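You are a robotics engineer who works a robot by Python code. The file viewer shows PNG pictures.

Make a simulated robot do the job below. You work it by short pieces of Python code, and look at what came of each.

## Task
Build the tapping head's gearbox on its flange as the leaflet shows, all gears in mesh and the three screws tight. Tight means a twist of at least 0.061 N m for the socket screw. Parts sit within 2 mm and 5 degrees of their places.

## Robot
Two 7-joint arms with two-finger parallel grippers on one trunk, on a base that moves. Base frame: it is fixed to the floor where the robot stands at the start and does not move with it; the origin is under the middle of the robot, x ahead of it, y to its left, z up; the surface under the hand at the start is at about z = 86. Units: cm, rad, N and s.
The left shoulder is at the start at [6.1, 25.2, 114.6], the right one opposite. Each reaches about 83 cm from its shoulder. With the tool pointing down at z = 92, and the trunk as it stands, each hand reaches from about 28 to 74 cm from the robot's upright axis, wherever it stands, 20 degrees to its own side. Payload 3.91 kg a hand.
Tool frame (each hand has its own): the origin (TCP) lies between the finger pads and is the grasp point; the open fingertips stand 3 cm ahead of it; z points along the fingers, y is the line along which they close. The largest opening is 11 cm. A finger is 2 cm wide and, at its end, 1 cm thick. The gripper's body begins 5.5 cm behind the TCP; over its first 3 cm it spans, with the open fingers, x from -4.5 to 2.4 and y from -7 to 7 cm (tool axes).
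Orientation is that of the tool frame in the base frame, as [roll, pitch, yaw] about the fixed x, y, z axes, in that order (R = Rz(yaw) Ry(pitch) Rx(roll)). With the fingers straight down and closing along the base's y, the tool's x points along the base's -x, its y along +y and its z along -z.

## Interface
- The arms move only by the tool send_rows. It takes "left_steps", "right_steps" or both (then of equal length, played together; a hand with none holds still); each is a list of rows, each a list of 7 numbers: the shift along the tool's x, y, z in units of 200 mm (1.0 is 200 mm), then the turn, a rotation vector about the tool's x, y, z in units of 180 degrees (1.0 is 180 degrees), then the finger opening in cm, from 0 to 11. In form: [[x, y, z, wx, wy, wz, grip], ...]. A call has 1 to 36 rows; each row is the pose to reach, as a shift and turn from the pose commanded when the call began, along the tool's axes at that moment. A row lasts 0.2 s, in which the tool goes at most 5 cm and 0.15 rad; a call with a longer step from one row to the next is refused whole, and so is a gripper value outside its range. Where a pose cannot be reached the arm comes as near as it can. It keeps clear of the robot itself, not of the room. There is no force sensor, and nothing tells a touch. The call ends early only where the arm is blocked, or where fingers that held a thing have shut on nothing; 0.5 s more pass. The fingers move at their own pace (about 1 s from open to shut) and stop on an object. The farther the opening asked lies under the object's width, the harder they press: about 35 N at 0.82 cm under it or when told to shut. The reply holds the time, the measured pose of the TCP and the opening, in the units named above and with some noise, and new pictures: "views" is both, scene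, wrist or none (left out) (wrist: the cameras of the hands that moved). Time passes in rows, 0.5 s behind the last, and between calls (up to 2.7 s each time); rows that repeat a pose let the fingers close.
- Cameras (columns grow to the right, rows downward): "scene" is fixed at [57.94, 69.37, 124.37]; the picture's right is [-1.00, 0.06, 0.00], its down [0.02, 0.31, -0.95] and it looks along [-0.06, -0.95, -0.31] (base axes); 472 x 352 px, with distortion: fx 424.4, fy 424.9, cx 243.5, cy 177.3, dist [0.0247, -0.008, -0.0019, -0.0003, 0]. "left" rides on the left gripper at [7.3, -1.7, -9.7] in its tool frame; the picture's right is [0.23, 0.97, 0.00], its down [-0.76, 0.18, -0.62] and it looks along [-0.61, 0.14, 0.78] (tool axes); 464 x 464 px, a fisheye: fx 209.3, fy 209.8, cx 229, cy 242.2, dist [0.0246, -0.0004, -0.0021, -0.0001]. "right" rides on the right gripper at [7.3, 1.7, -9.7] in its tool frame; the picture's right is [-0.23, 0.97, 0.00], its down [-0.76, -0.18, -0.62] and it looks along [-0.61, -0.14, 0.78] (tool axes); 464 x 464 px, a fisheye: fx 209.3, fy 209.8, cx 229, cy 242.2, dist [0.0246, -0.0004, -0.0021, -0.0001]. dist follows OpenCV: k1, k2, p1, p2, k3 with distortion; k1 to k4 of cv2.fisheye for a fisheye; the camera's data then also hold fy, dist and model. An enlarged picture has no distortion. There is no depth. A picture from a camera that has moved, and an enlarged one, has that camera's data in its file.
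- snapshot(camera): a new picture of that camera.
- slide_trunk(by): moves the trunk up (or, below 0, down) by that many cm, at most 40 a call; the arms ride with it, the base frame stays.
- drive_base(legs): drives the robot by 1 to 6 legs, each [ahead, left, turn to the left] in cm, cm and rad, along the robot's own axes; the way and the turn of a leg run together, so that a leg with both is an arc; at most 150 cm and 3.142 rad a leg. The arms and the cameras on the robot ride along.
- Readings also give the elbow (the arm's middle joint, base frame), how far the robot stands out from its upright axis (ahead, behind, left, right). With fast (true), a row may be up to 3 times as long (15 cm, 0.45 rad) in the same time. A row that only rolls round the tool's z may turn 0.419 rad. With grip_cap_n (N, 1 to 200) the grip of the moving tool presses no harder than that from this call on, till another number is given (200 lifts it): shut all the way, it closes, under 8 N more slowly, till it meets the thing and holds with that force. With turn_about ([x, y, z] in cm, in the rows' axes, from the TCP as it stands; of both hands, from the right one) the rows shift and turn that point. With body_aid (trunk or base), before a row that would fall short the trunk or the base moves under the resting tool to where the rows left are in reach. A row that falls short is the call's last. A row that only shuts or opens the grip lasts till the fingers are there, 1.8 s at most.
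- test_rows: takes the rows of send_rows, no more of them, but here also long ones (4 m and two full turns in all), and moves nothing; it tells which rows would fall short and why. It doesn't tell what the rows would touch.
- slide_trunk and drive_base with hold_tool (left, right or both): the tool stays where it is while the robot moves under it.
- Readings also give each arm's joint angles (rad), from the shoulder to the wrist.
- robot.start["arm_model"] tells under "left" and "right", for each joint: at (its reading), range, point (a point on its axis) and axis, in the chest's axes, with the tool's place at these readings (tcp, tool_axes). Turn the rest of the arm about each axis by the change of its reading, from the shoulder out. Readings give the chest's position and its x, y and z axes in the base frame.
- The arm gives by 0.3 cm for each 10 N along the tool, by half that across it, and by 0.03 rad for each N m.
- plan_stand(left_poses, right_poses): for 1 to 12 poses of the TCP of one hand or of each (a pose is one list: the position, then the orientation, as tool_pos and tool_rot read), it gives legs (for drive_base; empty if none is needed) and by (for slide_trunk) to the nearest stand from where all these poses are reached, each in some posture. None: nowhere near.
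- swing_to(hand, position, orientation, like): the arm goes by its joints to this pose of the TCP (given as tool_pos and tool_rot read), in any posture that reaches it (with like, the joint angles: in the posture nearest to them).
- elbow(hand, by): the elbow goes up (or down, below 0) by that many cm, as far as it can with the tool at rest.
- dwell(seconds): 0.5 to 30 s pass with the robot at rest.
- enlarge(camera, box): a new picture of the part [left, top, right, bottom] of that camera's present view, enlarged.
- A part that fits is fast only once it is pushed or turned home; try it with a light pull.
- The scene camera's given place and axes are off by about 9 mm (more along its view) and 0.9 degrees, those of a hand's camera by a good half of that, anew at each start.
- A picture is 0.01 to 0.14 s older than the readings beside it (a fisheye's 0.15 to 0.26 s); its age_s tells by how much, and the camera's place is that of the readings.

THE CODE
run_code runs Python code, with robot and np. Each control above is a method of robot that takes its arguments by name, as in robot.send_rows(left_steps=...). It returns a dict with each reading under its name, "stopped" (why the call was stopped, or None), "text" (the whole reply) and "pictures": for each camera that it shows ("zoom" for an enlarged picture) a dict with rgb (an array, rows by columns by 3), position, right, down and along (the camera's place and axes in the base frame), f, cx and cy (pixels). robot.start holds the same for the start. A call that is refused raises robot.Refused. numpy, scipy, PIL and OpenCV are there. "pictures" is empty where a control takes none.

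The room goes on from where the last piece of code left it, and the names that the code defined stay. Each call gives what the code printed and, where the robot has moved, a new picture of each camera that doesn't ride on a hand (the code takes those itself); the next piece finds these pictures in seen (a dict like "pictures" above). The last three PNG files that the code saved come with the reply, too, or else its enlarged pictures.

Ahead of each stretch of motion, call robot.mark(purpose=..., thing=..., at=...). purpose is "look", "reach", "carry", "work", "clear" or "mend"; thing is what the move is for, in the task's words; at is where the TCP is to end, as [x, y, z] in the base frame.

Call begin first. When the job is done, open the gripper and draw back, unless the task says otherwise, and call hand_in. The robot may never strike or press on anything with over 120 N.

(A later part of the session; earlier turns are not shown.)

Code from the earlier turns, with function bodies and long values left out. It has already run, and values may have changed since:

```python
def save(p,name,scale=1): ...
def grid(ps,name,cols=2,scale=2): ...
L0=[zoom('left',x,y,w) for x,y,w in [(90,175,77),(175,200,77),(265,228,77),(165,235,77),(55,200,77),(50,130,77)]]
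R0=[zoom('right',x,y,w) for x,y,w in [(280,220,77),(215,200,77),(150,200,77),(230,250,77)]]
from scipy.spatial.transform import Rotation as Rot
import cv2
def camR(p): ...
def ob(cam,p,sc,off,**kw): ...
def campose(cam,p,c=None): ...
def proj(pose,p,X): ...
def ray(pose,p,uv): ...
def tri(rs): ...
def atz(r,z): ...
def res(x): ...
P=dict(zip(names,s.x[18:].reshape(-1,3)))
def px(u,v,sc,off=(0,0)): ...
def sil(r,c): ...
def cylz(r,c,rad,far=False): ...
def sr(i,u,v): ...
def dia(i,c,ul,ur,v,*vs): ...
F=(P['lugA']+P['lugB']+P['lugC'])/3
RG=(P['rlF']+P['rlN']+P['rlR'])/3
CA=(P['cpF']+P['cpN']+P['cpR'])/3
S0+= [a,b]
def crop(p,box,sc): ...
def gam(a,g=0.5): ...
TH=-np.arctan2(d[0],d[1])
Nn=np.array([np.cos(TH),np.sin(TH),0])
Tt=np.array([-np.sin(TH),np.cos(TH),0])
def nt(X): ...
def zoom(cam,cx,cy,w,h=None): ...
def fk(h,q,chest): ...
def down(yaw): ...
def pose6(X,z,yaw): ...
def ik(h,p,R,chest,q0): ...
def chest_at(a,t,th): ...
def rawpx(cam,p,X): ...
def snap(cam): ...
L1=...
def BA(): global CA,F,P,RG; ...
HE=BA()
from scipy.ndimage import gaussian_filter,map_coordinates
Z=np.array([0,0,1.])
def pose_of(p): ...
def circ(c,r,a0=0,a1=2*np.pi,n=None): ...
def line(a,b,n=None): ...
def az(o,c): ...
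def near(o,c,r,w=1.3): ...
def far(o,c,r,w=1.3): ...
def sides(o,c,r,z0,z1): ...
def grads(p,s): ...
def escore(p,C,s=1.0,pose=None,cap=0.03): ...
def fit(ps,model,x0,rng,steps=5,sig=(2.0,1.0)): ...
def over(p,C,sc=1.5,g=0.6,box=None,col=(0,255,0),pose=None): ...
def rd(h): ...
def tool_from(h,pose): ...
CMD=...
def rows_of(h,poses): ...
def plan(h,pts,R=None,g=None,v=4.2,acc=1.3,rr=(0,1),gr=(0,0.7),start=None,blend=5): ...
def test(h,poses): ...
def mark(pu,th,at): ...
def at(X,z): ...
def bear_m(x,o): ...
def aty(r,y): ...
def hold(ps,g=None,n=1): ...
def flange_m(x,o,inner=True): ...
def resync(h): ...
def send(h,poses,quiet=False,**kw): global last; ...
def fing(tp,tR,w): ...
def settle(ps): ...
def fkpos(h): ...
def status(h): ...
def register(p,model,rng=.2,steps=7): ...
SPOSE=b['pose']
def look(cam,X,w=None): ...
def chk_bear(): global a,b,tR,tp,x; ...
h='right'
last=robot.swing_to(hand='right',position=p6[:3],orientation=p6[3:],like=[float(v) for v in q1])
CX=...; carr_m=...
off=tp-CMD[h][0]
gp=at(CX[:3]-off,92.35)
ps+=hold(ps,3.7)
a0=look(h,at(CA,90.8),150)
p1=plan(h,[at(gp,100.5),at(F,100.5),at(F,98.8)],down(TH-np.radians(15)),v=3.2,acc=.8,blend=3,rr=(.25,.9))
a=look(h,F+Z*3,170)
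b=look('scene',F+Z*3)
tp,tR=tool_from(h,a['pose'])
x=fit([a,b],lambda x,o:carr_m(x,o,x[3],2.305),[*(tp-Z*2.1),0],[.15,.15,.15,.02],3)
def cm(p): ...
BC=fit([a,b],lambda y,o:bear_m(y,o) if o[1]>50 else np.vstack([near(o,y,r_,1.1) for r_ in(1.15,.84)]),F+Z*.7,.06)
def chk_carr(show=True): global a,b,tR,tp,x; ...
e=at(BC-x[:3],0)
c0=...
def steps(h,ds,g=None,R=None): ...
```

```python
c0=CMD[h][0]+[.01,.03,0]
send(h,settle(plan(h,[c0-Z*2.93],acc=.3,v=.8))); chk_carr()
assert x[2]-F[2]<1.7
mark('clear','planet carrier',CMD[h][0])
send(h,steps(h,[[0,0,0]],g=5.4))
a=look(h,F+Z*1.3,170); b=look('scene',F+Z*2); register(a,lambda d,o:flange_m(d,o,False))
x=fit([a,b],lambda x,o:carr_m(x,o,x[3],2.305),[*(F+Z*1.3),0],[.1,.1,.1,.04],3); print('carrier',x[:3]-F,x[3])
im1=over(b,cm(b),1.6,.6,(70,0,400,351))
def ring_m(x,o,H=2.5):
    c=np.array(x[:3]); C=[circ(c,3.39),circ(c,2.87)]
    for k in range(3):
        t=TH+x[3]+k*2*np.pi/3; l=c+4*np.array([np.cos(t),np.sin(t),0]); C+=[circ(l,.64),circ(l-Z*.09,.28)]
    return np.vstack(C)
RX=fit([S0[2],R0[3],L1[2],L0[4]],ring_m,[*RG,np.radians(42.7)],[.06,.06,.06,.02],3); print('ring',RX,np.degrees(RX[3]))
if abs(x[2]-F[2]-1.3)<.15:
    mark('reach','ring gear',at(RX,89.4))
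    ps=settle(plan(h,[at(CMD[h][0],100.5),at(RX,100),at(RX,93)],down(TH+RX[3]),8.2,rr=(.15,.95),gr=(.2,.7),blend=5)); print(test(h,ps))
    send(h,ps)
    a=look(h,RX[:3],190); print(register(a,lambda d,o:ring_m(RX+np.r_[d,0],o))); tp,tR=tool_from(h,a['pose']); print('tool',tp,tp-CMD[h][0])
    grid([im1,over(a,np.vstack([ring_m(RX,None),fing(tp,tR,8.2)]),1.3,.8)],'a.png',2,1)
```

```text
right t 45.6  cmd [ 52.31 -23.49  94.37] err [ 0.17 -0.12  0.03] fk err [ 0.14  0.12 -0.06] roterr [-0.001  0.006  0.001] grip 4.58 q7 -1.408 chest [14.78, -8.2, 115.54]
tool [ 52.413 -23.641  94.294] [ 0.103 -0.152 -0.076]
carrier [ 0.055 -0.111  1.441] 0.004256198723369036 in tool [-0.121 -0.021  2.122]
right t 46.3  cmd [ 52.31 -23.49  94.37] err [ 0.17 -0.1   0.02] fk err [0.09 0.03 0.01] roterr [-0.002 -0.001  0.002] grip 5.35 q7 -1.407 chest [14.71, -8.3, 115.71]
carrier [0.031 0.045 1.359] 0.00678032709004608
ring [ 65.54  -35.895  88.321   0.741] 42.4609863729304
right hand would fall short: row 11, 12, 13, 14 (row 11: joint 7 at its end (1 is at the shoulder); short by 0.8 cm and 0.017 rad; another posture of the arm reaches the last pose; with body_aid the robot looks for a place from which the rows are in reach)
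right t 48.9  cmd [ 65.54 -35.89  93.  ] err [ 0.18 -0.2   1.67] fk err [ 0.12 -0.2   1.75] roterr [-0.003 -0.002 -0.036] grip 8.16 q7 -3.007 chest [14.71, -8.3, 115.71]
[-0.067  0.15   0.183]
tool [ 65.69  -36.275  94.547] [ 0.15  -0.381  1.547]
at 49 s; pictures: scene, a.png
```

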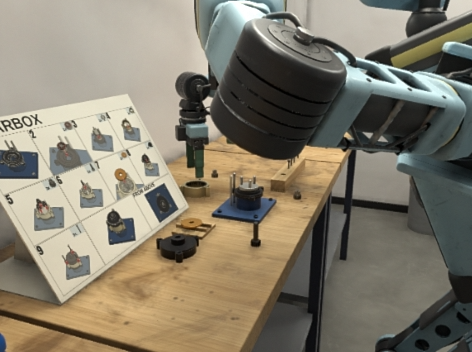

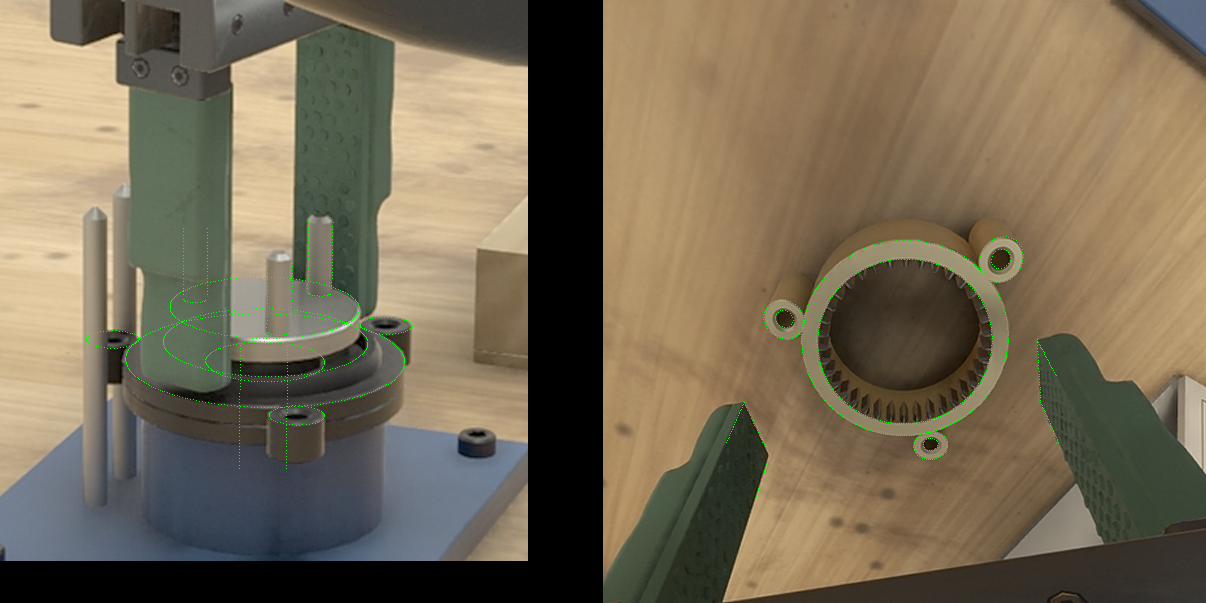

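```python
print(last['text'][-700:]); resync(h); CMD[h][0]=(CMD[h][0]+tp)/2; print(CMD[h][0],CMD[h][1])
for dy in(.04,.06,.08):
    R=down(TH+RX[3]-dy); print(dy,test(h,plan(h,[at(RX,89.5)-R[:,0]*.15],R,rr=(0,.3))))
```

```text
w: [53.78, 32.72, 120.57]
right_tool_pos: [65.72, -36.09, 94.67]
right_tool_rot: [-3.138, 0.001, -2.833]
right_grip_width: 8.16
right_joint angles: [2.023, 0.127, -1.618, 0.977, -1.546, 1.534, -3.007]
right_elbow: [36.7, -46.42, 114.55]
right hand out of reach, approached as far as the arm can: row 11 (row 11: joint 7 at its end (1 is at the shoulder); short by 1.2 cm and 0.035 rad)
right joints allow a turn about the tool's z of: [5.934, 0.0]
trunk travel left (down, up): [-41.0, 10.5]
robot x, y, heading: [10.78, -6.21, -0.402]
stands out: [67.6, 28.7, 59.9, 33.4]
chest position: [14.71, -8.3, 115.71]
chest axes: [[0.8276, -0.3556, -0.4342], [0.3948, 0.9188, 0.0], [0.399, -0.1714, 0.9008]]
[ 65.681 -36.191  94.623] [[-0.953 -0.304  0.002]
 [-0.304  0.953 -0.003]
 [-0.001 -0.004 -1.   ]]
0.04 every row is in reach
0.06 every row is in reach
0.08 every row is in reach
at 49 s; pictures: scene
```

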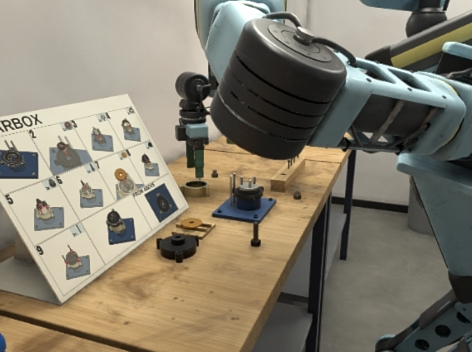

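```python
def send(h,poses,quiet=False,**kw):
    global last
    if np.linalg.norm(poses[-1][0]-CMD[h][0])>2 or not np.allclose(poses[-1][1],CMD[h][1],atol=.02):
        t=test(h,poses)
        if 'every row' not in t: raise RuntimeError('not sent: '+t)
    last=robot.send_rows(**{h+'_steps':rows_of(h,poses)},views='none',**kw); CMD[h]=list(poses[-1])
    bad=last['stopped'] or ('out of reach' in last['text'])
    if not quiet or bad: status(h)
    if bad:
        resync(h); raise RuntimeError(last['stopped'] or last['text'])
R=down(TH+RX[3]-.05); gp=at(RX,89.5)-R[:,0]*.15
send(h,settle(plan(h,[at(gp,92)],R,rr=(0,.3),acc=.8)))
a=look(h,RX[:3],190); register(a,lambda d,o:ring_m(RX+np.r_[d,0],o)); tp,tR=tool_from(h,a['pose']); off=tp-CMD[h][0]; print('off',off)
assert np.linalg.norm(off)<.4
gp=gp-off; ps=settle(plan(h,[gp],g=7.7,acc=.8)); send(h,ps+hold(ps,5.9))
assert 6.5<last['right_grip_width']<6.9
a0=look(h,RX[:3],190); Rm=rd(h)[1]; a0['pose']=(CMD[h][0]+Rm@HE[h][0],Rm@HE[h][1])
x=fit([a0],ring_m,RX,[.2,.2,.2,.02],3); inT=Rm.T@(x[:3]-CMD[h][0]); print('ring in tool',inT,x[3]-RX[3])
R2=down(TH+RX[3]-.05-x[3]); tg=at(F-R2@inT,98.5)
mark('carry','ring gear',at(tg,94.4))
send(h,settle(plan(h,[at(gp,100.3),at(tg,100.3),tg],R2,v=3.2,acc=.8,blend=4,rr=(.05,.85))))
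def plate_m(d,o):
    c=[P[k]+d[:3] for k in('cNR','cNL','cFL','cFR')]
    return np.vstack([line(c[i],c[(i+1)%4],80) for i in range(4)]+[circ(P[k]+d[:3]-Z*.03,.45) for k in('bNR','bNL','bFL','bFR')])
a=look(h,F+Z*3,200); b=look('scene',F+Z*3)
print(register(a,lambda d,o:np.vstack([flange_m(d,o,False),plate_m(d,o)]))); tp,tR=tool_from(h,a['pose']); print('tool',tp,tp-CMD[h][0])
x=fit([a,b],ring_m,[*(tp+tR@inT),0],[.1,.1,.1,.02],3); print('ring',x[:3]-F,x[3],'in tool',tR.T@(x[:3]-tp))
C=np.vstack([ring_m(x,None),flange_m(np.zeros(3),None),plate_m(np.zeros(3),None)])
grid([over(a,C,1.6,.6),over(b,C,2.1,.6,(70,0,400,351))],'a.png',2,1)
```

```text
right t 50.1  cmd [ 65.68 -35.85  92.  ] err [-0.01  0.07  0.12] fk err [-0.02  0.15  0.2 ] roterr [-0.004 -0.002  0.006] grip 8.16 q7 -2.995 chest [14.7, -8.31, 115.71]
off [0.067 0.035 0.099]
right t 52.1  cmd [ 65.62 -35.89  89.4 ] err [0.05 0.23 0.29] fk err [0.04 0.28 0.31] roterr [ 0.004 -0.003  0.002] grip 6.88 q7 -3.002 chest [14.7, -8.3, 115.71]
ring in tool [ 0.235 -0.013  1.227] -0.001997240667393263
right t 55.2  cmd [ 52.65 -23.71  98.5 ] err [-0.11  0.11  0.28] fk err [-0.04  0.1   0.33] roterr [0.001 0.001 0.002] grip 6.88 q7 -1.634 chest [14.72, -8.31, 115.68]
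[-0.087 -0.041  0.092]
tool [ 52.697 -23.659  98.578] [0.052 0.054 0.078]
ring [0.048 0.055 6.635] 0.003948775992455348 in tool [ 0.239 -0.013  1.212]
at 55 s; pictures: scene, a.png
```

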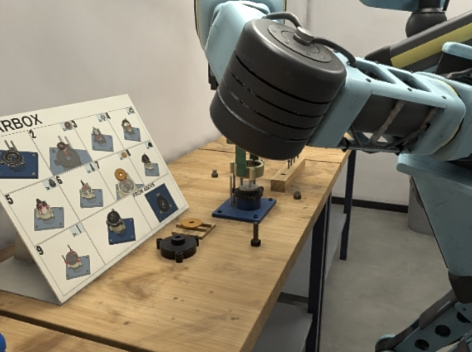

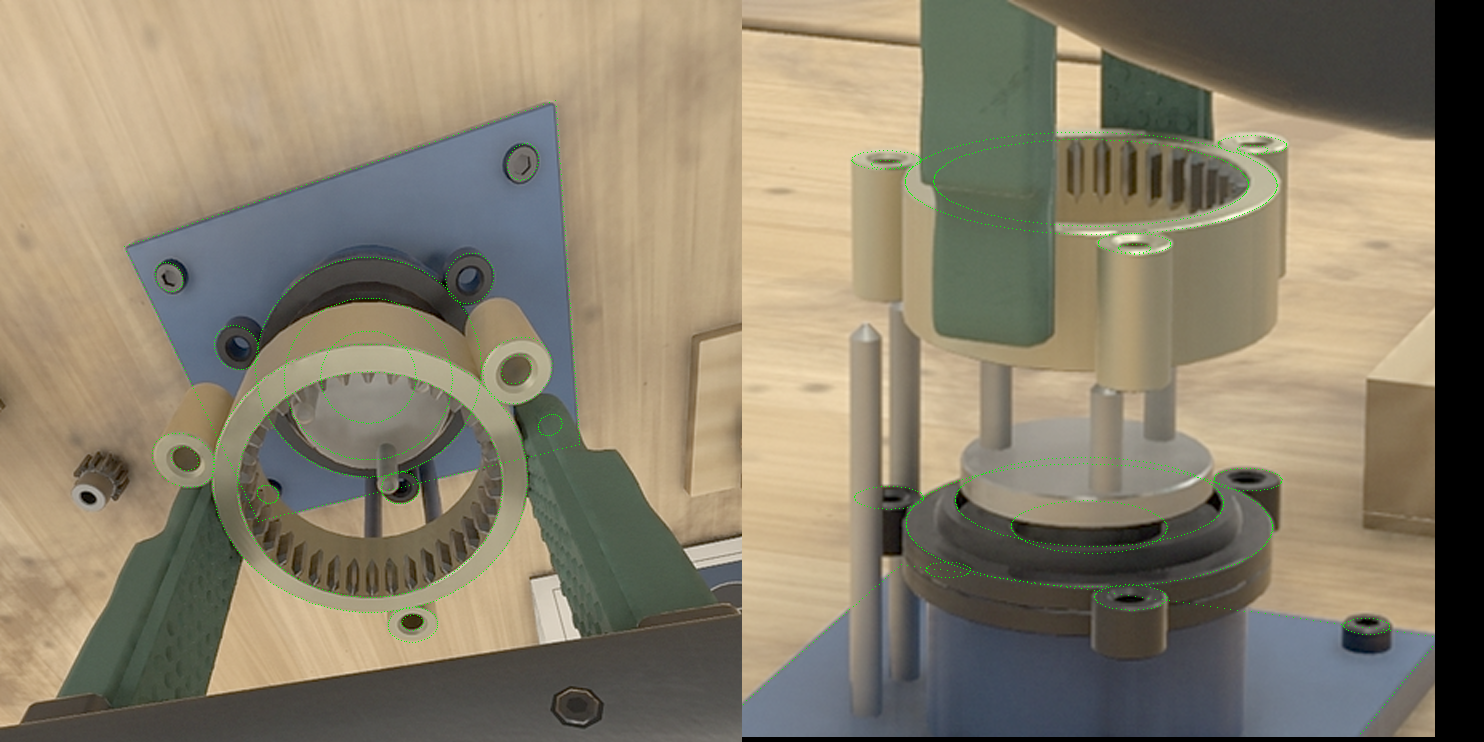

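```python
def base_m(d,o): return np.vstack([plate_m(d,o)]+[sides(o,at(P[k]+d[:3],87),.3,0.2,3) for k in()])
def chk_ring():
    global a,b,x,tp,tR
    a=look(h,F+Z*1.5,220); b=look('scene',F+Z*3)
    print(register(a,plate_m)); tp,tR=tool_from(h,a['pose']); print('tool',tp,tp-CMD[h][0])
    x=fit([a,b],ring_m,[*(tp+tR@inT),0],[.1,.1,.1,.02],3); print('ring',x[:3]-F,x[3],'in tool',tR.T@(x[:3]-tp))
    C=np.vstack([ring_m(x,None),plate_m(np.zeros(3),None)])
    grid([over(a,C,1.3,.6),over(b,C,1.7,.6,(70,0,400,351))],'a.png',2,1)
c0=CMD[h][0]+[-.06,-.055,0]
send(h,settle(plan(h,[c0-Z*.15,c0-Z*4.13],acc=.25,v=.6))); chk_ring()
```

```text
right t 57.5  cmd [ 52.59 -23.77  94.37] err [-0.12  0.08  0.23] fk err [-0.06  0.14  0.34] roterr [ 0.002 -0.003  0.004] grip 6.88 q7 -1.625 chest [14.74, -8.31, 115.69]
[-0.181 -0.052  0.284]
tool [ 52.633 -23.687  94.55 ] [0.047 0.081 0.18 ]
ring [-0.027  0.031  2.612] 0.002348275696876559 in tool [ 0.252 -0.018  1.207]
at 58 s; pictures: scene, a.png
```

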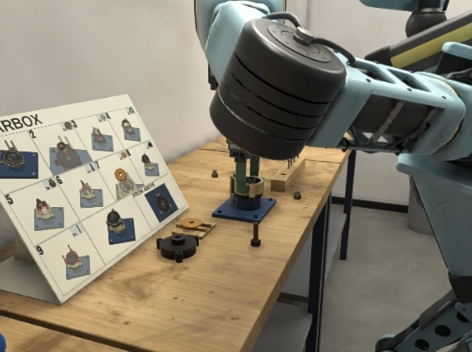

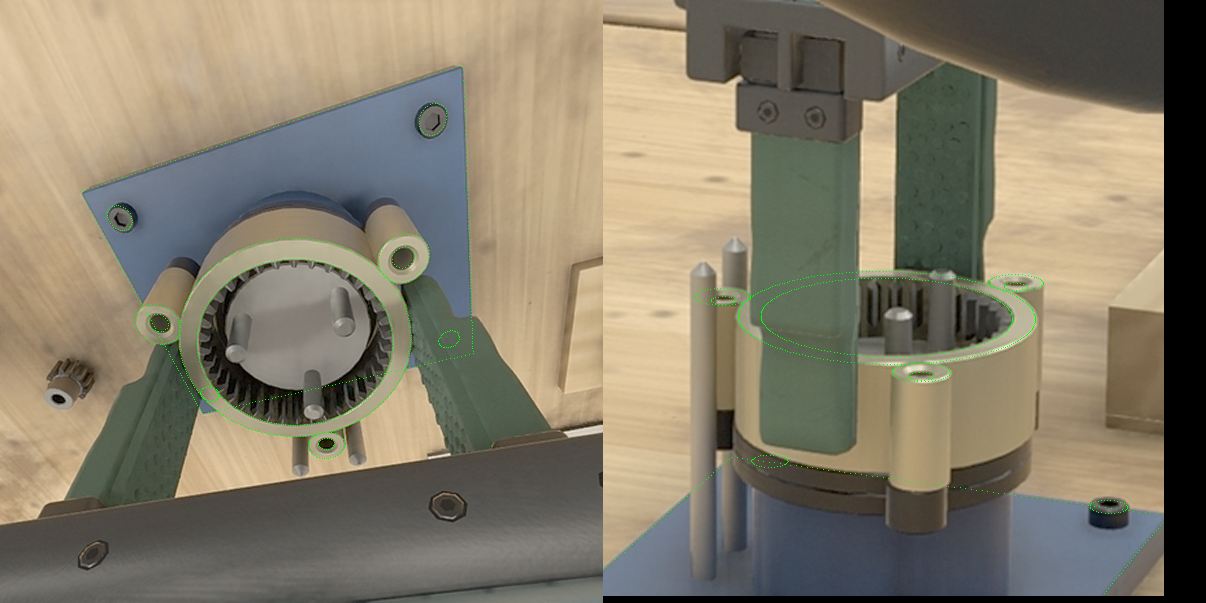

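```python
ps=steps(h,[[.01,-.02,-.08],[.015,-.025,-.14],[.015,-.025,-.14]]); send(h,ps,quiet=True)
mark('clear','ring gear',CMD[h][0]); send(h,steps(h,[[0,0,0]],g=7.7))
chk_ring(); RING=x.copy()
def ortho(p,c,half,n=600,g=.6,rays=None,rr=(0,1)):
    s=np.linspace(-half,half,n); U,V=np.meshgrid(s,s); X=np.array(c[:3])-U[...,None]*Tt-V[...,None]*Nn
    uv=proj(pose_of(p),p,X.reshape(-1,3)).reshape(n,n,2).astype(np.float32)
    im=cv2.remap(gam(p['rgb'],g),uv[...,0],uv[...,1],cv2.INTER_CUBIC)
    for t in (rays if rays is not None else []):
        q=[(int(round((n-1)/2*(1-r*np.sin(t)/half))),int(round((n-1)/2*(1-r*np.cos(t)/half)))) for r in rr]; cv2.line(im,q[0],q[1],(0,255,0),1)
    return im
a1=look(h,F+Z*2.5,120); a1['pose']=a['pose']
xc=fit([a1,b],lambda x,o:carr_m(x,o,x[3],2.305),[*(F+Z*1.35),0],[.05,.05,.05,.04],3); print('carrier',xc[:3]-F,xc[3])
grid([ortho(a1,RING[:3]-Z*.05,3.6,700,rays=np.radians(np.arange(0,360,10)),rr=(2.9,3.3)),over(b,None,4,.6,(130,130,340,305))],'a.png',2,1)
```

```text
right t 58.8  cmd [ 52.6  -23.79  94.23] err [-0.18  0.19  0.29] fk err [-0.17  0.14  0.39] roterr [0.003 0.002 0.002] grip 7.68 q7 -1.628 chest [14.71, -8.31, 115.68]
[-0.055  0.034  0.148]
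tool [ 52.505 -23.686  94.332] [-0.095  0.107  0.102]
ring [-0.037  0.025  2.607] 0.0033217185839956144 in tool [0.136 0.028 0.995]
carrier [0.055 0.064 1.316] 0.004844574301754676
at 59 s; pictures: scene, a.png
```

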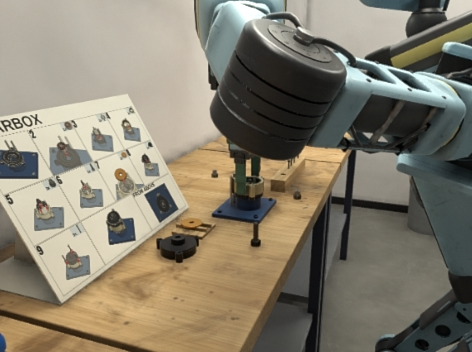

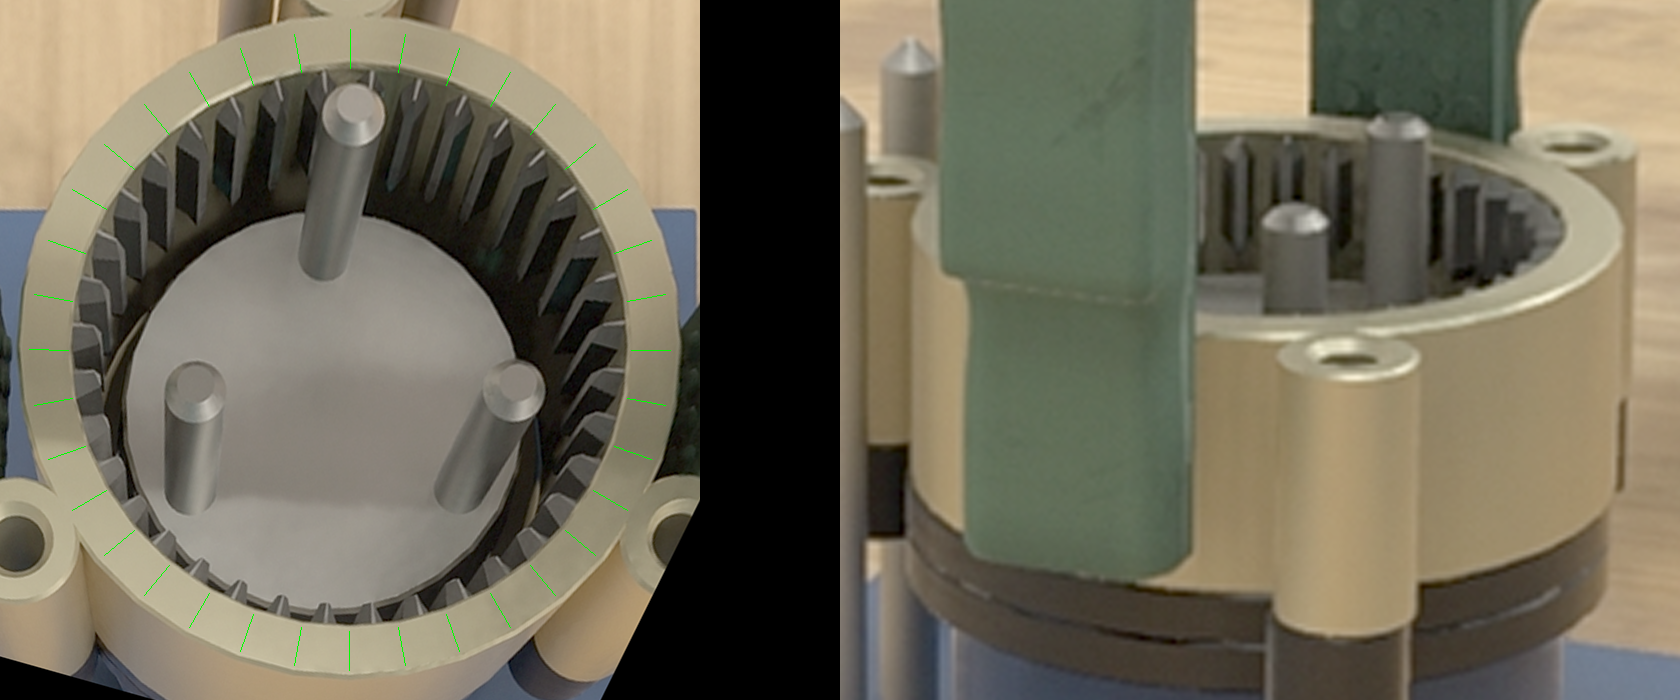

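```python
for p,X in[(S0[2],RX),(b,RING)]:
    t=fit([p],lambda y,o:ring_m(X+[0,0,y[0],0],o),[0],.15,9); bt=fit([p],lambda y,o:near(o,X[:3]+Z*y[0],3.41,.9),[-2.55],.15,9); print(t,bt,t-bt,X[2]+bt-F[2])
def pl_m(x,o):
    c=np.array(x[:3]); return np.vstack([circ(c,.64),circ(c,.31),sides(o,c,.655,-.8,-.1)])
PL={}
for k,ps in[('plN',[R0[1],L1[4],L0[5],S0[7]]),('plM',[R0[1],L1[4],L0[4]]),('plF',[R0[3],L0[4],S0[2]])]:
    for p in ps:
        if 'pose' not in p: p['pose']=SPOSE
    PL[k]=fit(ps,pl_m,P[k],.06); print(k,PL[k])
grid([ortho(p,PL[k]-Z*.95,1.6,450,rays=np.radians(np.arange(0,360,30)),rr=(1.2,1.5)) for p,k in[(L1[4],'plN'),(L1[4],'plM'),(R0[3],'plF')]]+[over(S0[7],None,6,.6,(200,155,275,230))],'a.png',4,1)
```

```text
[-0.012] [-2.815] [2.803] [-5.225]
[0.] [-2.564] [2.564] [0.043]
plN [ 39.428 -31.007  87.937]
plM [ 50.085 -36.385  87.921]
plF [ 60.878 -49.757  87.885]
at 59 s; pictures: a.png
```

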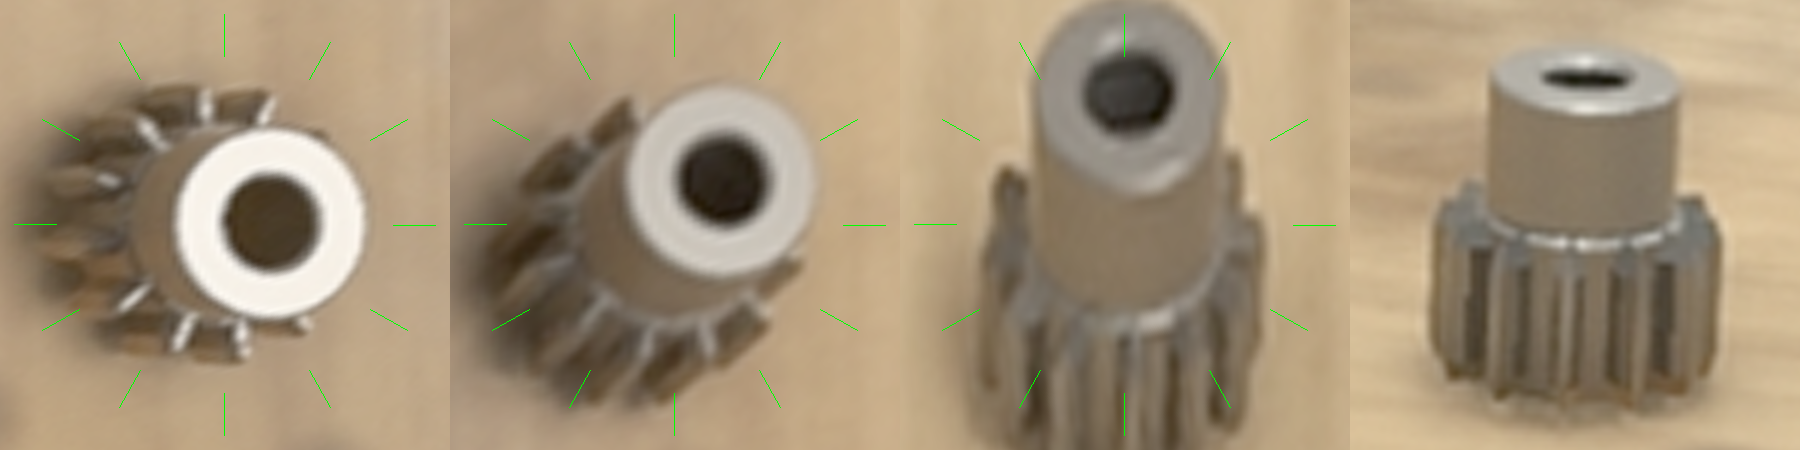

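```python
def phase(p,c,r0=.74,r1=.98,N=12):
    o=pose_of(p)[0]; a0=az(o,c); t=a0+np.radians(np.linspace(-105,105,421)); r=np.linspace(r0,r1,8)
    X=np.array(c[:3])+r[None,:,None]*np.c_[np.cos(t),np.sin(t),0*t][:,None,:]; uv=proj(pose_of(p),p,X.reshape(-1,3))
    v=map_coordinates(p['rgb'][...,2].astype(float)**.6,[uv[:,1],uv[:,0]],order=1).reshape(len(t),-1).mean(1); v=(v-v.mean())*np.hanning(len(t))**.5
    z=(v*np.exp(1j*N*(t-TH))).mean(); return np.angle(z)/N,abs(z)/v.std()
def to_planet(k,yaw,zc=99):
    global a,tp,tR,ph
    X=PL[k]; mark('reach','planet gear',at(X,90.15))
    send(h,settle(plan(h,[at(CMD[h][0],zc+.7),at(X,zc),at(X,92)],down(TH+yaw),2.6,rr=(.15,.9),gr=(.2,.6),blend=4,v=3.8,acc=1.1)))
    a=look(h,X-Z*.5,90); print(register(a,lambda d,o:pl_m(X+d,o)))
    a.pop('pose'); o,R=pose_of(a); o=at(o,CMD[h][0][2]+ZOFF[h]+(rd(h)[1]@HE[h][0])[2]); a['pose']=(o,R)
    d=fit([a],lambda d,o:pl_m(X+at(d,0),o),[0,0],.25,9); a['pose']=(o-at(d,0),R)
    tp,tR=tool_from(h,a['pose']); ph=phase(a,X-Z*.93); print('off',tp-CMD[h][0],'phase',np.degrees(ph[0]),ph[1])
    grid([over(a,np.vstack([pl_m(X,a['pose'][0]),fing(tp,tR,2.6)]),1,.7),ortho(a,X-Z*.93,1.6,464,rays=ph[0]+np.radians(np.arange(0,360,30)),rr=(1.1,1.4))],'a.png',2,1)
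ZOFF={'right':.1,'left':.2}
to_planet('plM',np.radians(-12))
```

```text
right t 61.6  cmd [ 50.08 -36.38  92.  ] err [-0.12  0.13  0.06] fk err [-0.05  0.12  0.14] roterr [ 0.004  0.005 -0.   ] grip 2.56 q7 -1.667 chest [14.75, -8.38, 115.73]
[-0.268  0.223  0.646]
off [-0.09   0.169  0.115] phase -13.004199586130884 0.2803390468866607
at 62 s; pictures: scene, a.png
```

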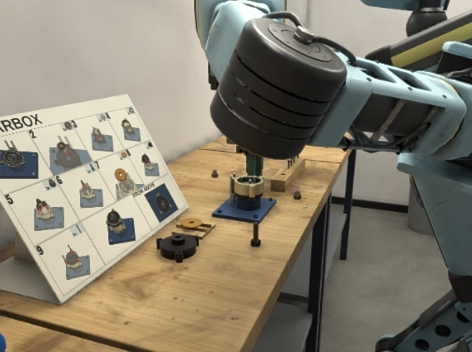

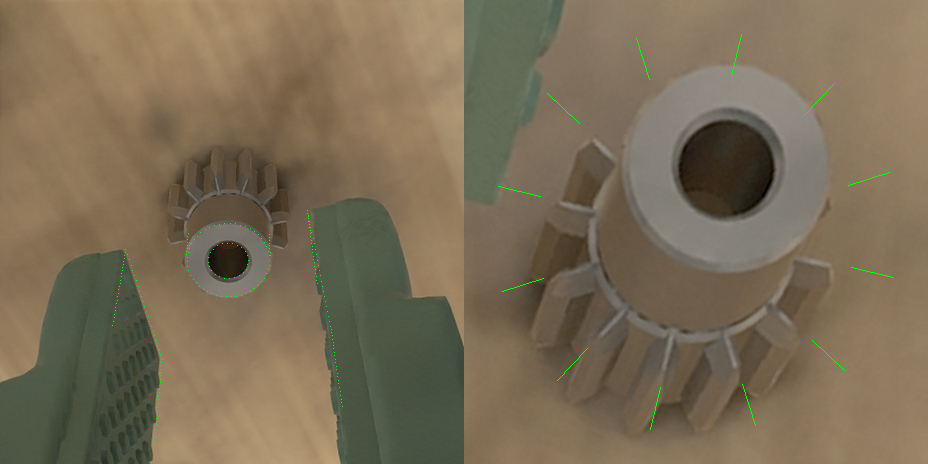

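```python
X=PL['plM']
y=fit([a],lambda y,o:np.vstack([far(o,X+at(y,0),y[2],1.4),sides(o,X+at(y,0),y[2]+.01,-.8,-.1),circ(X+at(y,-.05),y[3])]),[0,0,.66,.32],[.05,.05,.02,.02],3); print(y); rH,rB=y[2:]
def pl_m(x,o):
    c=np.array(x[:3]); return np.vstack([far(o,c,rH,1.4),sides(o,c,rH+.01,-.8,-.1),circ(c-Z*.05,rB)])
tp=tp-at(y,0)
def fix_m(d,o): return np.vstack([plate_m(d,o),ring_m(RING+np.r_[d[:3],0],o)])
def pin_m(c,o): return np.vstack([sides(o,c,.293,-.75 if o[1]>50 else -1.9,-.2)]+([] if o[1]>50 else [near(o,c-Z*2,.293)]))
def pin0(k,ang=0): t=TH+ang+k*2*np.pi/3; return F+[.04,.04,3.33]+1.8*np.array([np.cos(t),np.sin(t),0])
def chk_pl(pin=None):
    global a,a1,b,x,tp,tR,PIN,ph
    a=look(h,F+Z*1.5,220); b=look('scene',F+Z*3); register(a,fix_m); tp,tR=tool_from(h,a['pose'])
    a1=look(h,tp-Z*3.5,90); a1['pose']=a['pose']
    x=fit([a1],lambda y,o:pl_m(at(y,(tp+tR@inT)[2]),o),(tp+tR@inT)[:2],.1); x=at(x,(tp+tR@inT)[2]); x3=fit([a1,b],pl_m,x,.03,1)
    ph=phase(a1,x-Z*.93); print('off',tp-CMD[h][0],'planet',x-F,'3d',x3-F,'in tool',tR.T@(x-tp),'phase',np.degrees(ph[0]))
    if pin is not None: PIN=at(fit([a1,b],lambda y,o:pin_m(at(y,pin[2]),o),pin[:2],.2,9),pin[2])
    print('pin',PIN-F,'angle',np.degrees(az(PIN,F)-TH),'planet-pin',x-PIN)
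    m=lambda p:np.vstack([pl_m(x,p['pose'][0]),pin_m(PIN,p['pose'][0])])
    grid([over(a1,m(a1),1.2,.6),over(b,m(b),2.8,.6,(135,60,335,260))],'a.png',2,1)
def take_planet(k,j,ang=0,target_phase=0):
    global inT,a0
    X=PL[k]; gp=at(X,90.13)-(tp-CMD[h][0])
    ps=settle(plan(h,[gp],acc=.7)); send(h,ps+hold(ps,.4),grip_cap_n=14)
    assert 1.1<last['right_grip_width']<1.45
    a0=look(h,X-Z*.5,90); Rm=rd(h)[1]; t0=at(X,90.13); a0['pose']=(t0+Rm@HE[h][0],Rm@HE[h][1])
    x=at(fit([a0],lambda y,o:pl_m(at(y,X[2]),o),X[:2],.25,9),X[2]); inT=Rm.T@(x-t0); p_=phase(a0,x-Z*.93)[0]; print('in tool',inT,Rm.T@(fit([a0],pl_m,x,.03,1)-t0),'phase',np.degrees(p_))
    dy=(target_phase-p_+np.pi/12)%(np.pi/6)-np.pi/12
    R2=Rot.from_euler('z',dy).as_matrix()@CMD[h][1]; pin=pin0(j,ang); tg=pin+Z*(2.12+.55)-R2@inT-[0,.08,.1]
    mark('carry','planet gear',tg-Z*2.5)
    send(h,settle(plan(h,[at(gp,100.6),at(tg,100.6),tg],R2,v=3.2,acc=.8,blend=3,rr=(.1,.85))))
    chk_pl(pin)
take_planet('plM',2)
```

```text
[-0.002 -0.002  0.657  0.318]
right t 63.7  cmd [ 50.17 -36.56  90.01] err [-0.08  0.17  0.26] fk err [-0.01  0.2   0.19] roterr [ 0.003  0.003 -0.   ] grip 1.25 q7 -1.674 chest [14.75, -8.38, 115.73]
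in tool [ 0.028 -0.014  2.209] [-0.054 -0.03   2.344] phase -14.385112262787468
right t 66.6  cmd [ 51.07 -24.75  98.84] err [-0.24  0.15  0.27] fk err [-0.1   0.02  0.31] roterr [0.006 0.001 0.   ] grip 1.24 q7 -1.698 chest [14.76, -8.38, 115.7]
off [-0.188  0.143  0.143] planet [-1.564 -0.978  6.043] 3d [-1.564 -0.978  6.046] in tool [ 0.011 -0.012  2.209] phase 7.590074351256223
pin [-1.441 -1.245  3.33 ] angle -116.44321929466925 planet-pin [-0.124  0.267  2.713]
at 67 s; pictures: scene, a.png
```

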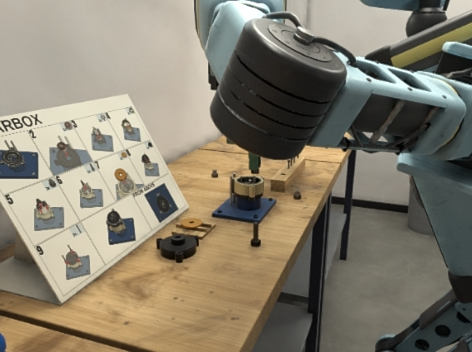

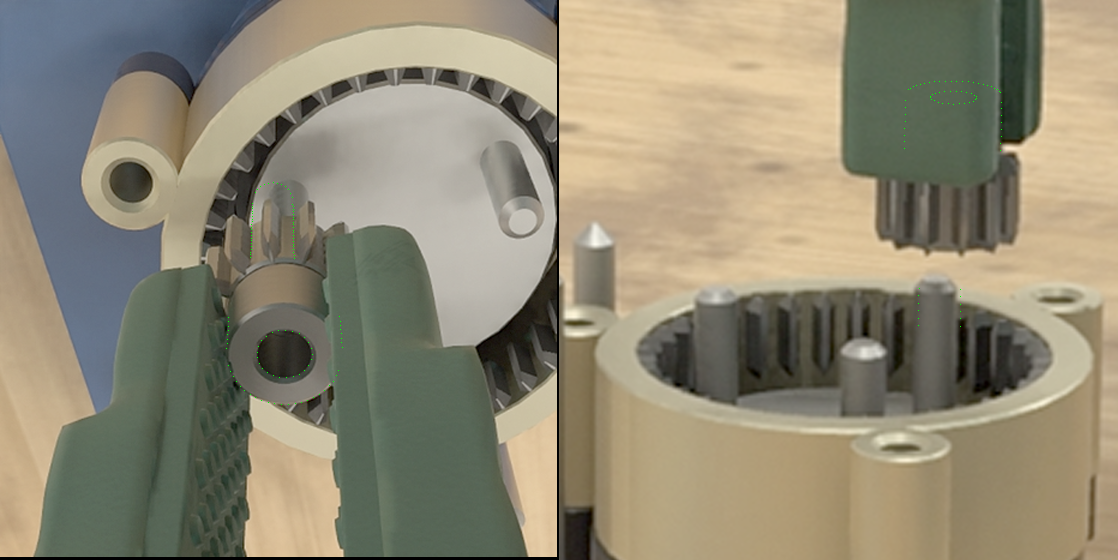

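```python
def vis(C,o,cyls=(),tool=None,m=.06):
    X=C[:,:3]; D=o-X; D/=np.linalg.norm(D,axis=1)[:,None]; t=np.arange(.12,14,.12); Q=X[:,None,:]+t[None,:,None]*D[:,None,:]; hid=np.zeros(len(X),bool)
    for c,r,z0,z1 in cyls: hid|=((np.hypot(Q[...,0]-c[0],Q[...,1]-c[1])<r)&(Q[...,2]>c[2]+z0)&(Q[...,2]<c[2]+z1)).any(1)
    if tool is not None:
        L=(Q-tool[0])@tool[1]; w=tool[2]/2; ay=np.abs(L[...,1])
        hid|=((np.abs(L[...,0])<1.03+m)&(ay>w-m-.03)&(ay<w+np.where(L[...,2]>.4,.9,1.4)+m)&(L[...,2]<3+m)).any(1)
        hid|=((L[...,2]<-5.4)&(L[...,0]<2.5)&(L[...,0]>-4.5)&(ay<7)).any(1)
    return ~hid
def vfit(ps,model,x0,rng,steps=5,cyls=(),tool=None,sig=(2.,1.)):
    M={tuple(pose_of(p)[0]):vis(model(np.array(x0,float),pose_of(p)[0]),pose_of(p)[0],cyls,tool) for p in ps}
    m=lambda x,o:model(x,o)[M[tuple(o)]]
    x=fit([p for p in ps if M[tuple(pose_of(p)[0])].sum()>3],m,x0,rng,steps,sig); return x,lambda p:m(x,pose_of(p)[0])
def pins_m(y,o,ks=(0,1,2)):
    C=[]
    for k in ks:
        c=pinat(y,k); C+=[sides(o,c,.293,-1.9,-.2),near(o,c-Z*2,.293),far(o,c-Z*.15,.293),circ(c,.16)]
    return np.vstack(C)
def pinat(y,k): t=TH+y[2]+k*2*np.pi/3; return F+[y[0],y[1],3.33]+1.8*np.array([np.cos(t),np.sin(t),0])
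def teeth_m(c,phi,o):
    C=[]
    for k in range(12):
        t=TH+phi+k*np.pi/6; u=np.array([np.cos(t),np.sin(t),0]); C+=[line(c+u*.72,c+u*1.0,8),line(c+u*1.03-Z*.15,c+u*1.03-Z*1.05,8)]
    return np.vstack(C)
CY=np.array([.05,.06,.005])
def meas_pl(j,ks=(0,1,2),placed=()):
    global CY,PIN,PH
    T_=(tp,tR,last[h+'_grip_width']); cy=[(x,.72,-.9,.05),(x,1.1,-2.2,-.85)]+[c for k in placed for c in[(pinat(CY,k),.72,-.8,.15),(pinat(CY,k),1.1,-2,-.75)]]
    def pm(y,o):
        C=pins_m(y,o,ks); C=np.vstack([C]+[pl_m(pinat(y,k)+Z*.12,o) for k in placed]); return C[C[:,2]>F[2]+2.5] if o[1]>50 else C
    CY,m1=vfit([a1,b],pm,CY,[.06,.06,.04],3,cy,T_); PIN=pinat(CY,j)
    y,m2=vfit([a1],lambda y,o:teeth_m(x-Z*.92,y[0],o),[PH],.08,9,[(x,.68,-2.1,0),(x,.95,-2.1,-1.1)],T_); PH=y[0]
    print('carrier',CY[:2],np.degrees(CY[2]),'planet-pin',x-PIN,'phase',np.degrees(PH),'want',np.degrees(-2*CY[2]+3*RING[3]))
    m=lambda p:np.vstack([pl_m(x,p['pose'][0]),m1(p)])
    grid([over(a1,np.vstack([m(a1),m2(a1)]),1.2,.6),over(b,m(b),2.8,.6,(135,60,335,260))],'a.png',2,1)
PH=np.radians(1.4); meas_pl(2)
```

```text
carrier [0.068 0.044] -0.1443879321616598 planet-pin [-0.197  0.065  2.713] phase 2.431324031235484 want 0.8597372311026819
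at 67 s; pictures: a.png
```

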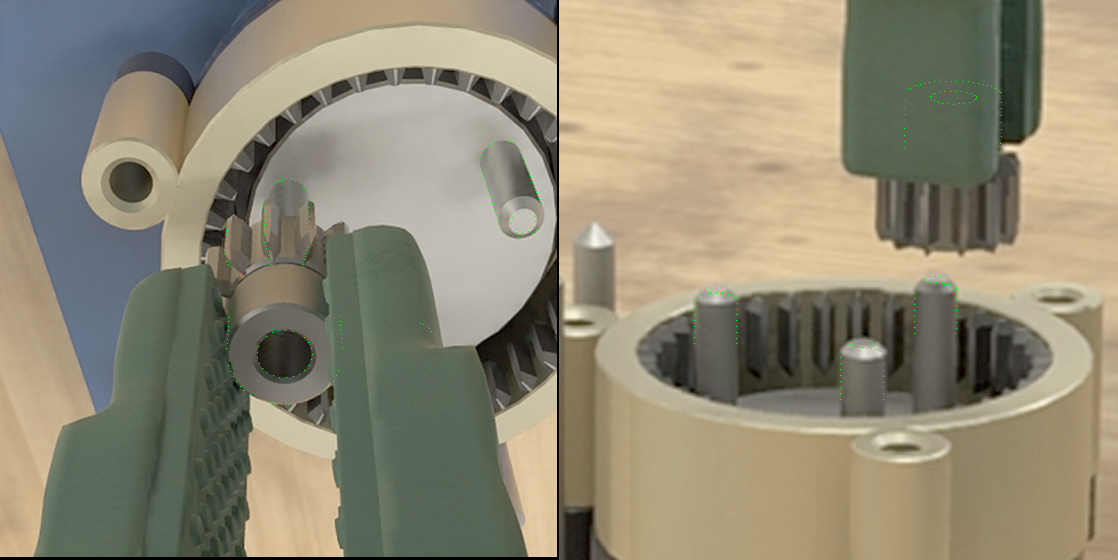

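```python
def see_pl():
    global a,a1,b,x,tp,tR
    a=look(h,F+Z*1.5,220); b=look('scene',F+Z*3); register(a,fix_m); tp,tR=tool_from(h,a['pose'])
    a1=look(h,(tp-Z*3.5)*.7+.3*(F+Z*3),100); a1['pose']=a['pose']; c=tp+tR@inT
    x=at(fit([a1],lambda y,o:pl_m(at(y,c[2]),o),c[:2],.1),c[2]); x3=fit([a1],pl_m,x,.03,1)
    print('off',tp-CMD[h][0],'planet',x-F,'3d',x3-F,'in tool',tR.T@(x-tp))
def rz(a): return Rot.from_euler('z',a).as_matrix()
def start_pl(j,ks,placed):
    global PH
    dy=-2*CY[2]+3*RING[3]-PH; dy=(dy+np.pi/12)%(np.pi/6)-np.pi/12; PH+=dy
    c0=CMD[h][0]+at(PIN-x,0)*.95; dz=x[2]-PIN[2]-2.12
    send(h,settle(plan(h,[c0-Z*dz*.4,c0-Z*(dz+.55)],rz(dy)@CMD[h][1],acc=.25,v=.3,rr=(0,.3),blend=.1))); see_pl(); meas_pl(j,ks,placed)
def seat_pl(j,ks,placed):
    assert np.linalg.norm((x-PIN)[:2])<.12 and x[2]-PIN[2]<1.8
    send(h,settle(plan(h,[CMD[h][0]-Z*(x[2]-F[2]-3.52)],acc=.2,v=.35))); see_pl(); meas_pl(j,ks,placed)
start_pl(2,(0,1,2),()); seat_pl(2,(0,1),())
```

```text
right t 68.1  cmd [ 51.25 -24.81  97.7 ] err [-0.18  0.02  0.24] fk err [-0.1  -0.03  0.26] roterr [0.005 0.001 0.003] grip 1.23 q7 -1.677 chest [14.76, -8.38, 115.7]
off [-0.049  0.037  0.125] planet [-1.273 -1.128  4.881] 3d [-1.24  -1.153  4.817] in tool [ 0.05  -0.011  2.209]
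carrier [0.09  0.018] 1.2202782464094422 planet-pin [ 0.046 -0.026  1.551] phase -3.6236575157960105 want -1.869595126039522
right t 69.8  cmd [ 51.25 -24.81  96.34] err [-0.08  0.12  0.45] fk err [-0.09  0.04  0.36] roterr [0.005 0.001 0.003] grip 1.23 q7 -1.676 chest [14.76, -8.38, 115.7]
off [-0.026  0.071  0.195] planet [-1.252 -1.099  3.59 ] 3d [-1.114 -1.176  3.346] in tool [ 0.046 -0.014  2.209]
carrier [0.088 0.027] 1.5010303245237504 planet-pin [0.063 0.001 0.26 ] phase -3.580685681161198 want -2.4310992822681383
at 70 s; pictures: scene, a.png
```

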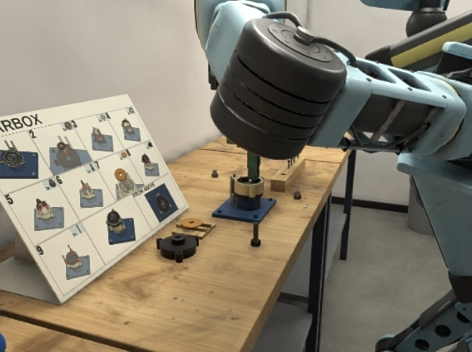

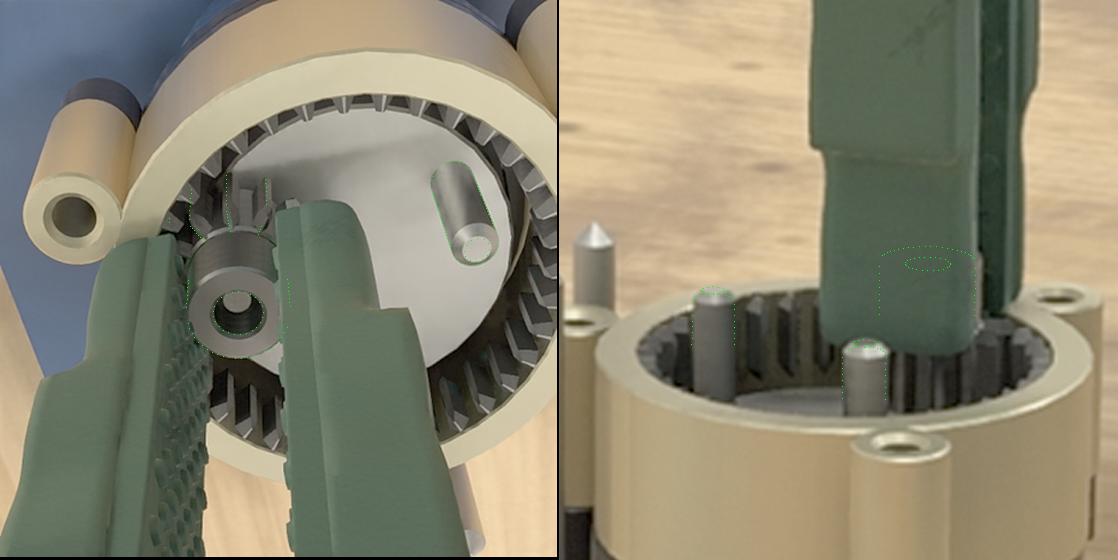

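```python
mark('clear','planet gear',CMD[h][0]); send(h,steps(h,[[0,0,0]],g=1.9),quiet=True)
def to_planet(k,yaw,zc=99):
    global a,tp,tR,ph
    X=PL[k]; mark('reach','planet gear',at(X,90.15))
    send(h,settle(plan(h,[at(CMD[h][0],zc+1.2),at(X,zc),at(X,92)],down(TH+yaw),2.6,rr=(.15,.9),gr=(.2,.6),blend=4,v=3.8,acc=1.1)))
    a=look(h,X-Z*.5,90)
    o,R=pose_of(a); o=at(o,CMD[h][0][2]+ZOFF[h]+(rd(h)[1]@HE[h][0])[2]); a['pose']=(o,R)
    d=fit([a],lambda d,o:pl_m(X+at(d,0),o),[0,0],.3,11); a['pose']=(o-at(d,0),R); print('3d',fit([a],pl_m,X,.03,1)-X)
    tp,tR=tool_from(h,a['pose']); ph=phase(a,X-Z*.93); print('off',tp-CMD[h][0],'phase',np.degrees(ph[0]),ph[1])
    grid([over(a,np.vstack([pl_m(X,a['pose'][0]),fing(tp,tR,2.6)]),.8,.7),ortho(a,X-Z*.93,1.6,371,rays=ph[0]+np.radians(np.arange(0,360,30)),rr=(1.1,1.4))],'a.png',2,1)
PL['plF'][2]=PL['plN'][2]=87.92
to_planet('plF',np.radians(2))
```

```text
right t 73.5  cmd [ 60.88 -49.76  92.  ] err [-0.02  0.21  0.03] fk err [0.01 0.16 0.16] roterr [0.004 0.001 0.   ] grip 2.61 q7 -2.498 chest [14.79, -8.36, 115.52]
3d [-0.061  0.042  0.133]
off [-0.056  0.165  0.11 ] phase 5.167845597059827 0.2181697108537122
at 74 s; pictures: scene, a.png
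```

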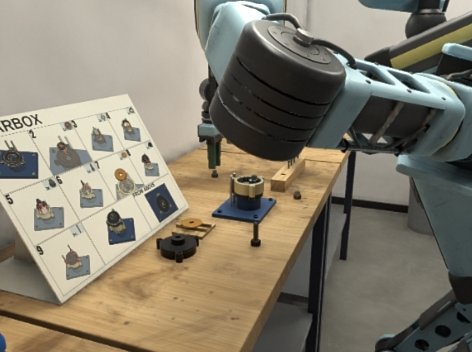

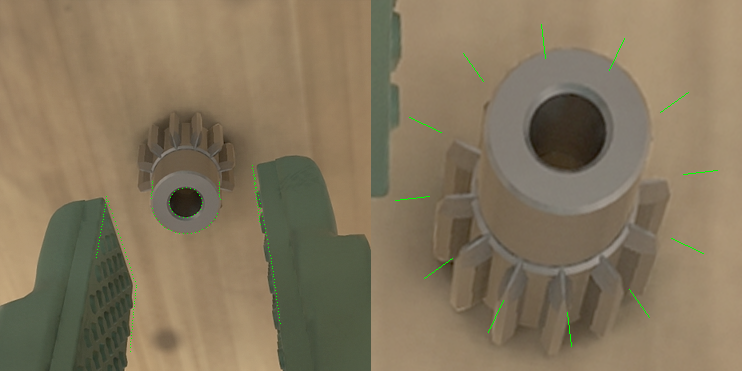

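```python
def take_planet(k,j,ks,placed):
    global inT,a0,PH
    X=PL[k]; gp=at(X,90.15)-(tp-CMD[h][0])
    ps=settle(plan(h,[gp],acc=.7)); send(h,ps+hold(ps,.4),grip_cap_n=14)
    assert 1.1<last['right_grip_width']<1.45
    a0=look(h,X-Z*.5,90); Rm=rd(h)[1]; t0=at(X,90.15); a0['pose']=(t0+Rm@HE[h][0],Rm@HE[h][1])
    x=at(fit([a0],lambda y,o:pl_m(at(y,X[2]),o),X[:2],.25,9),X[2]); inT=Rm.T@(x-t0); print('in tool',inT,Rm.T@(fit([a0],pl_m,x,.03,1)-t0))
    dy=(-2*CY[2]+3*RING[3]-ph[0]+np.pi/12)%(np.pi/6)-np.pi/12; PH=(ph[0]+dy+np.pi/12)%(np.pi/6)-np.pi/12
    R2=rz(dy)@CMD[h][1]; tg=pinat(CY,j)+Z*(2.12+.55)-R2@inT-[-.06,.08,.13]
    mark('carry','planet gear',tg-Z*2.5)
    send(h,settle(plan(h,[at(gp,101.2),at(tg,101.2),tg],R2,v=3.2,acc=.8,blend=3,rr=(.1,.85))))
    see_pl(); meas_pl(j,ks,placed)
take_planet('plF',0,(0,1),(2,))
```

```text
right t 76.5  cmd [ 60.93 -49.92  90.04] err [-0.03  0.31  0.27] fk err [-0.08  0.18  0.23] roterr [ 0.001 -0.     0.   ] grip 1.27 q7 -2.501 chest [14.78, -8.35, 115.52]
in tool [-0.025 -0.021  2.23 ] [-0.04  -0.026  2.255]
right t 80.3  cmd [ 54.24 -24.3   98.83] err [-0.14  0.15  0.22] fk err [-0.03  0.13  0.19] roterr [0.001 0.001 0.004] grip 1.26 q7 -1.639 chest [14.81, -8.28, 115.62]
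off [0.016 0.214 0.019] planet [ 1.842 -0.485  5.889] 3d [ 1.784 -0.429  6.012] in tool [-0.029 -0.017  2.23 ]
carrier [0.084 0.033] 1.7901620685087718 planet-pin [0.078 0.126 2.559] phase -1.3711273612761163 want -3.009362770238181
at 80 s; pictures: scene, a.png
```

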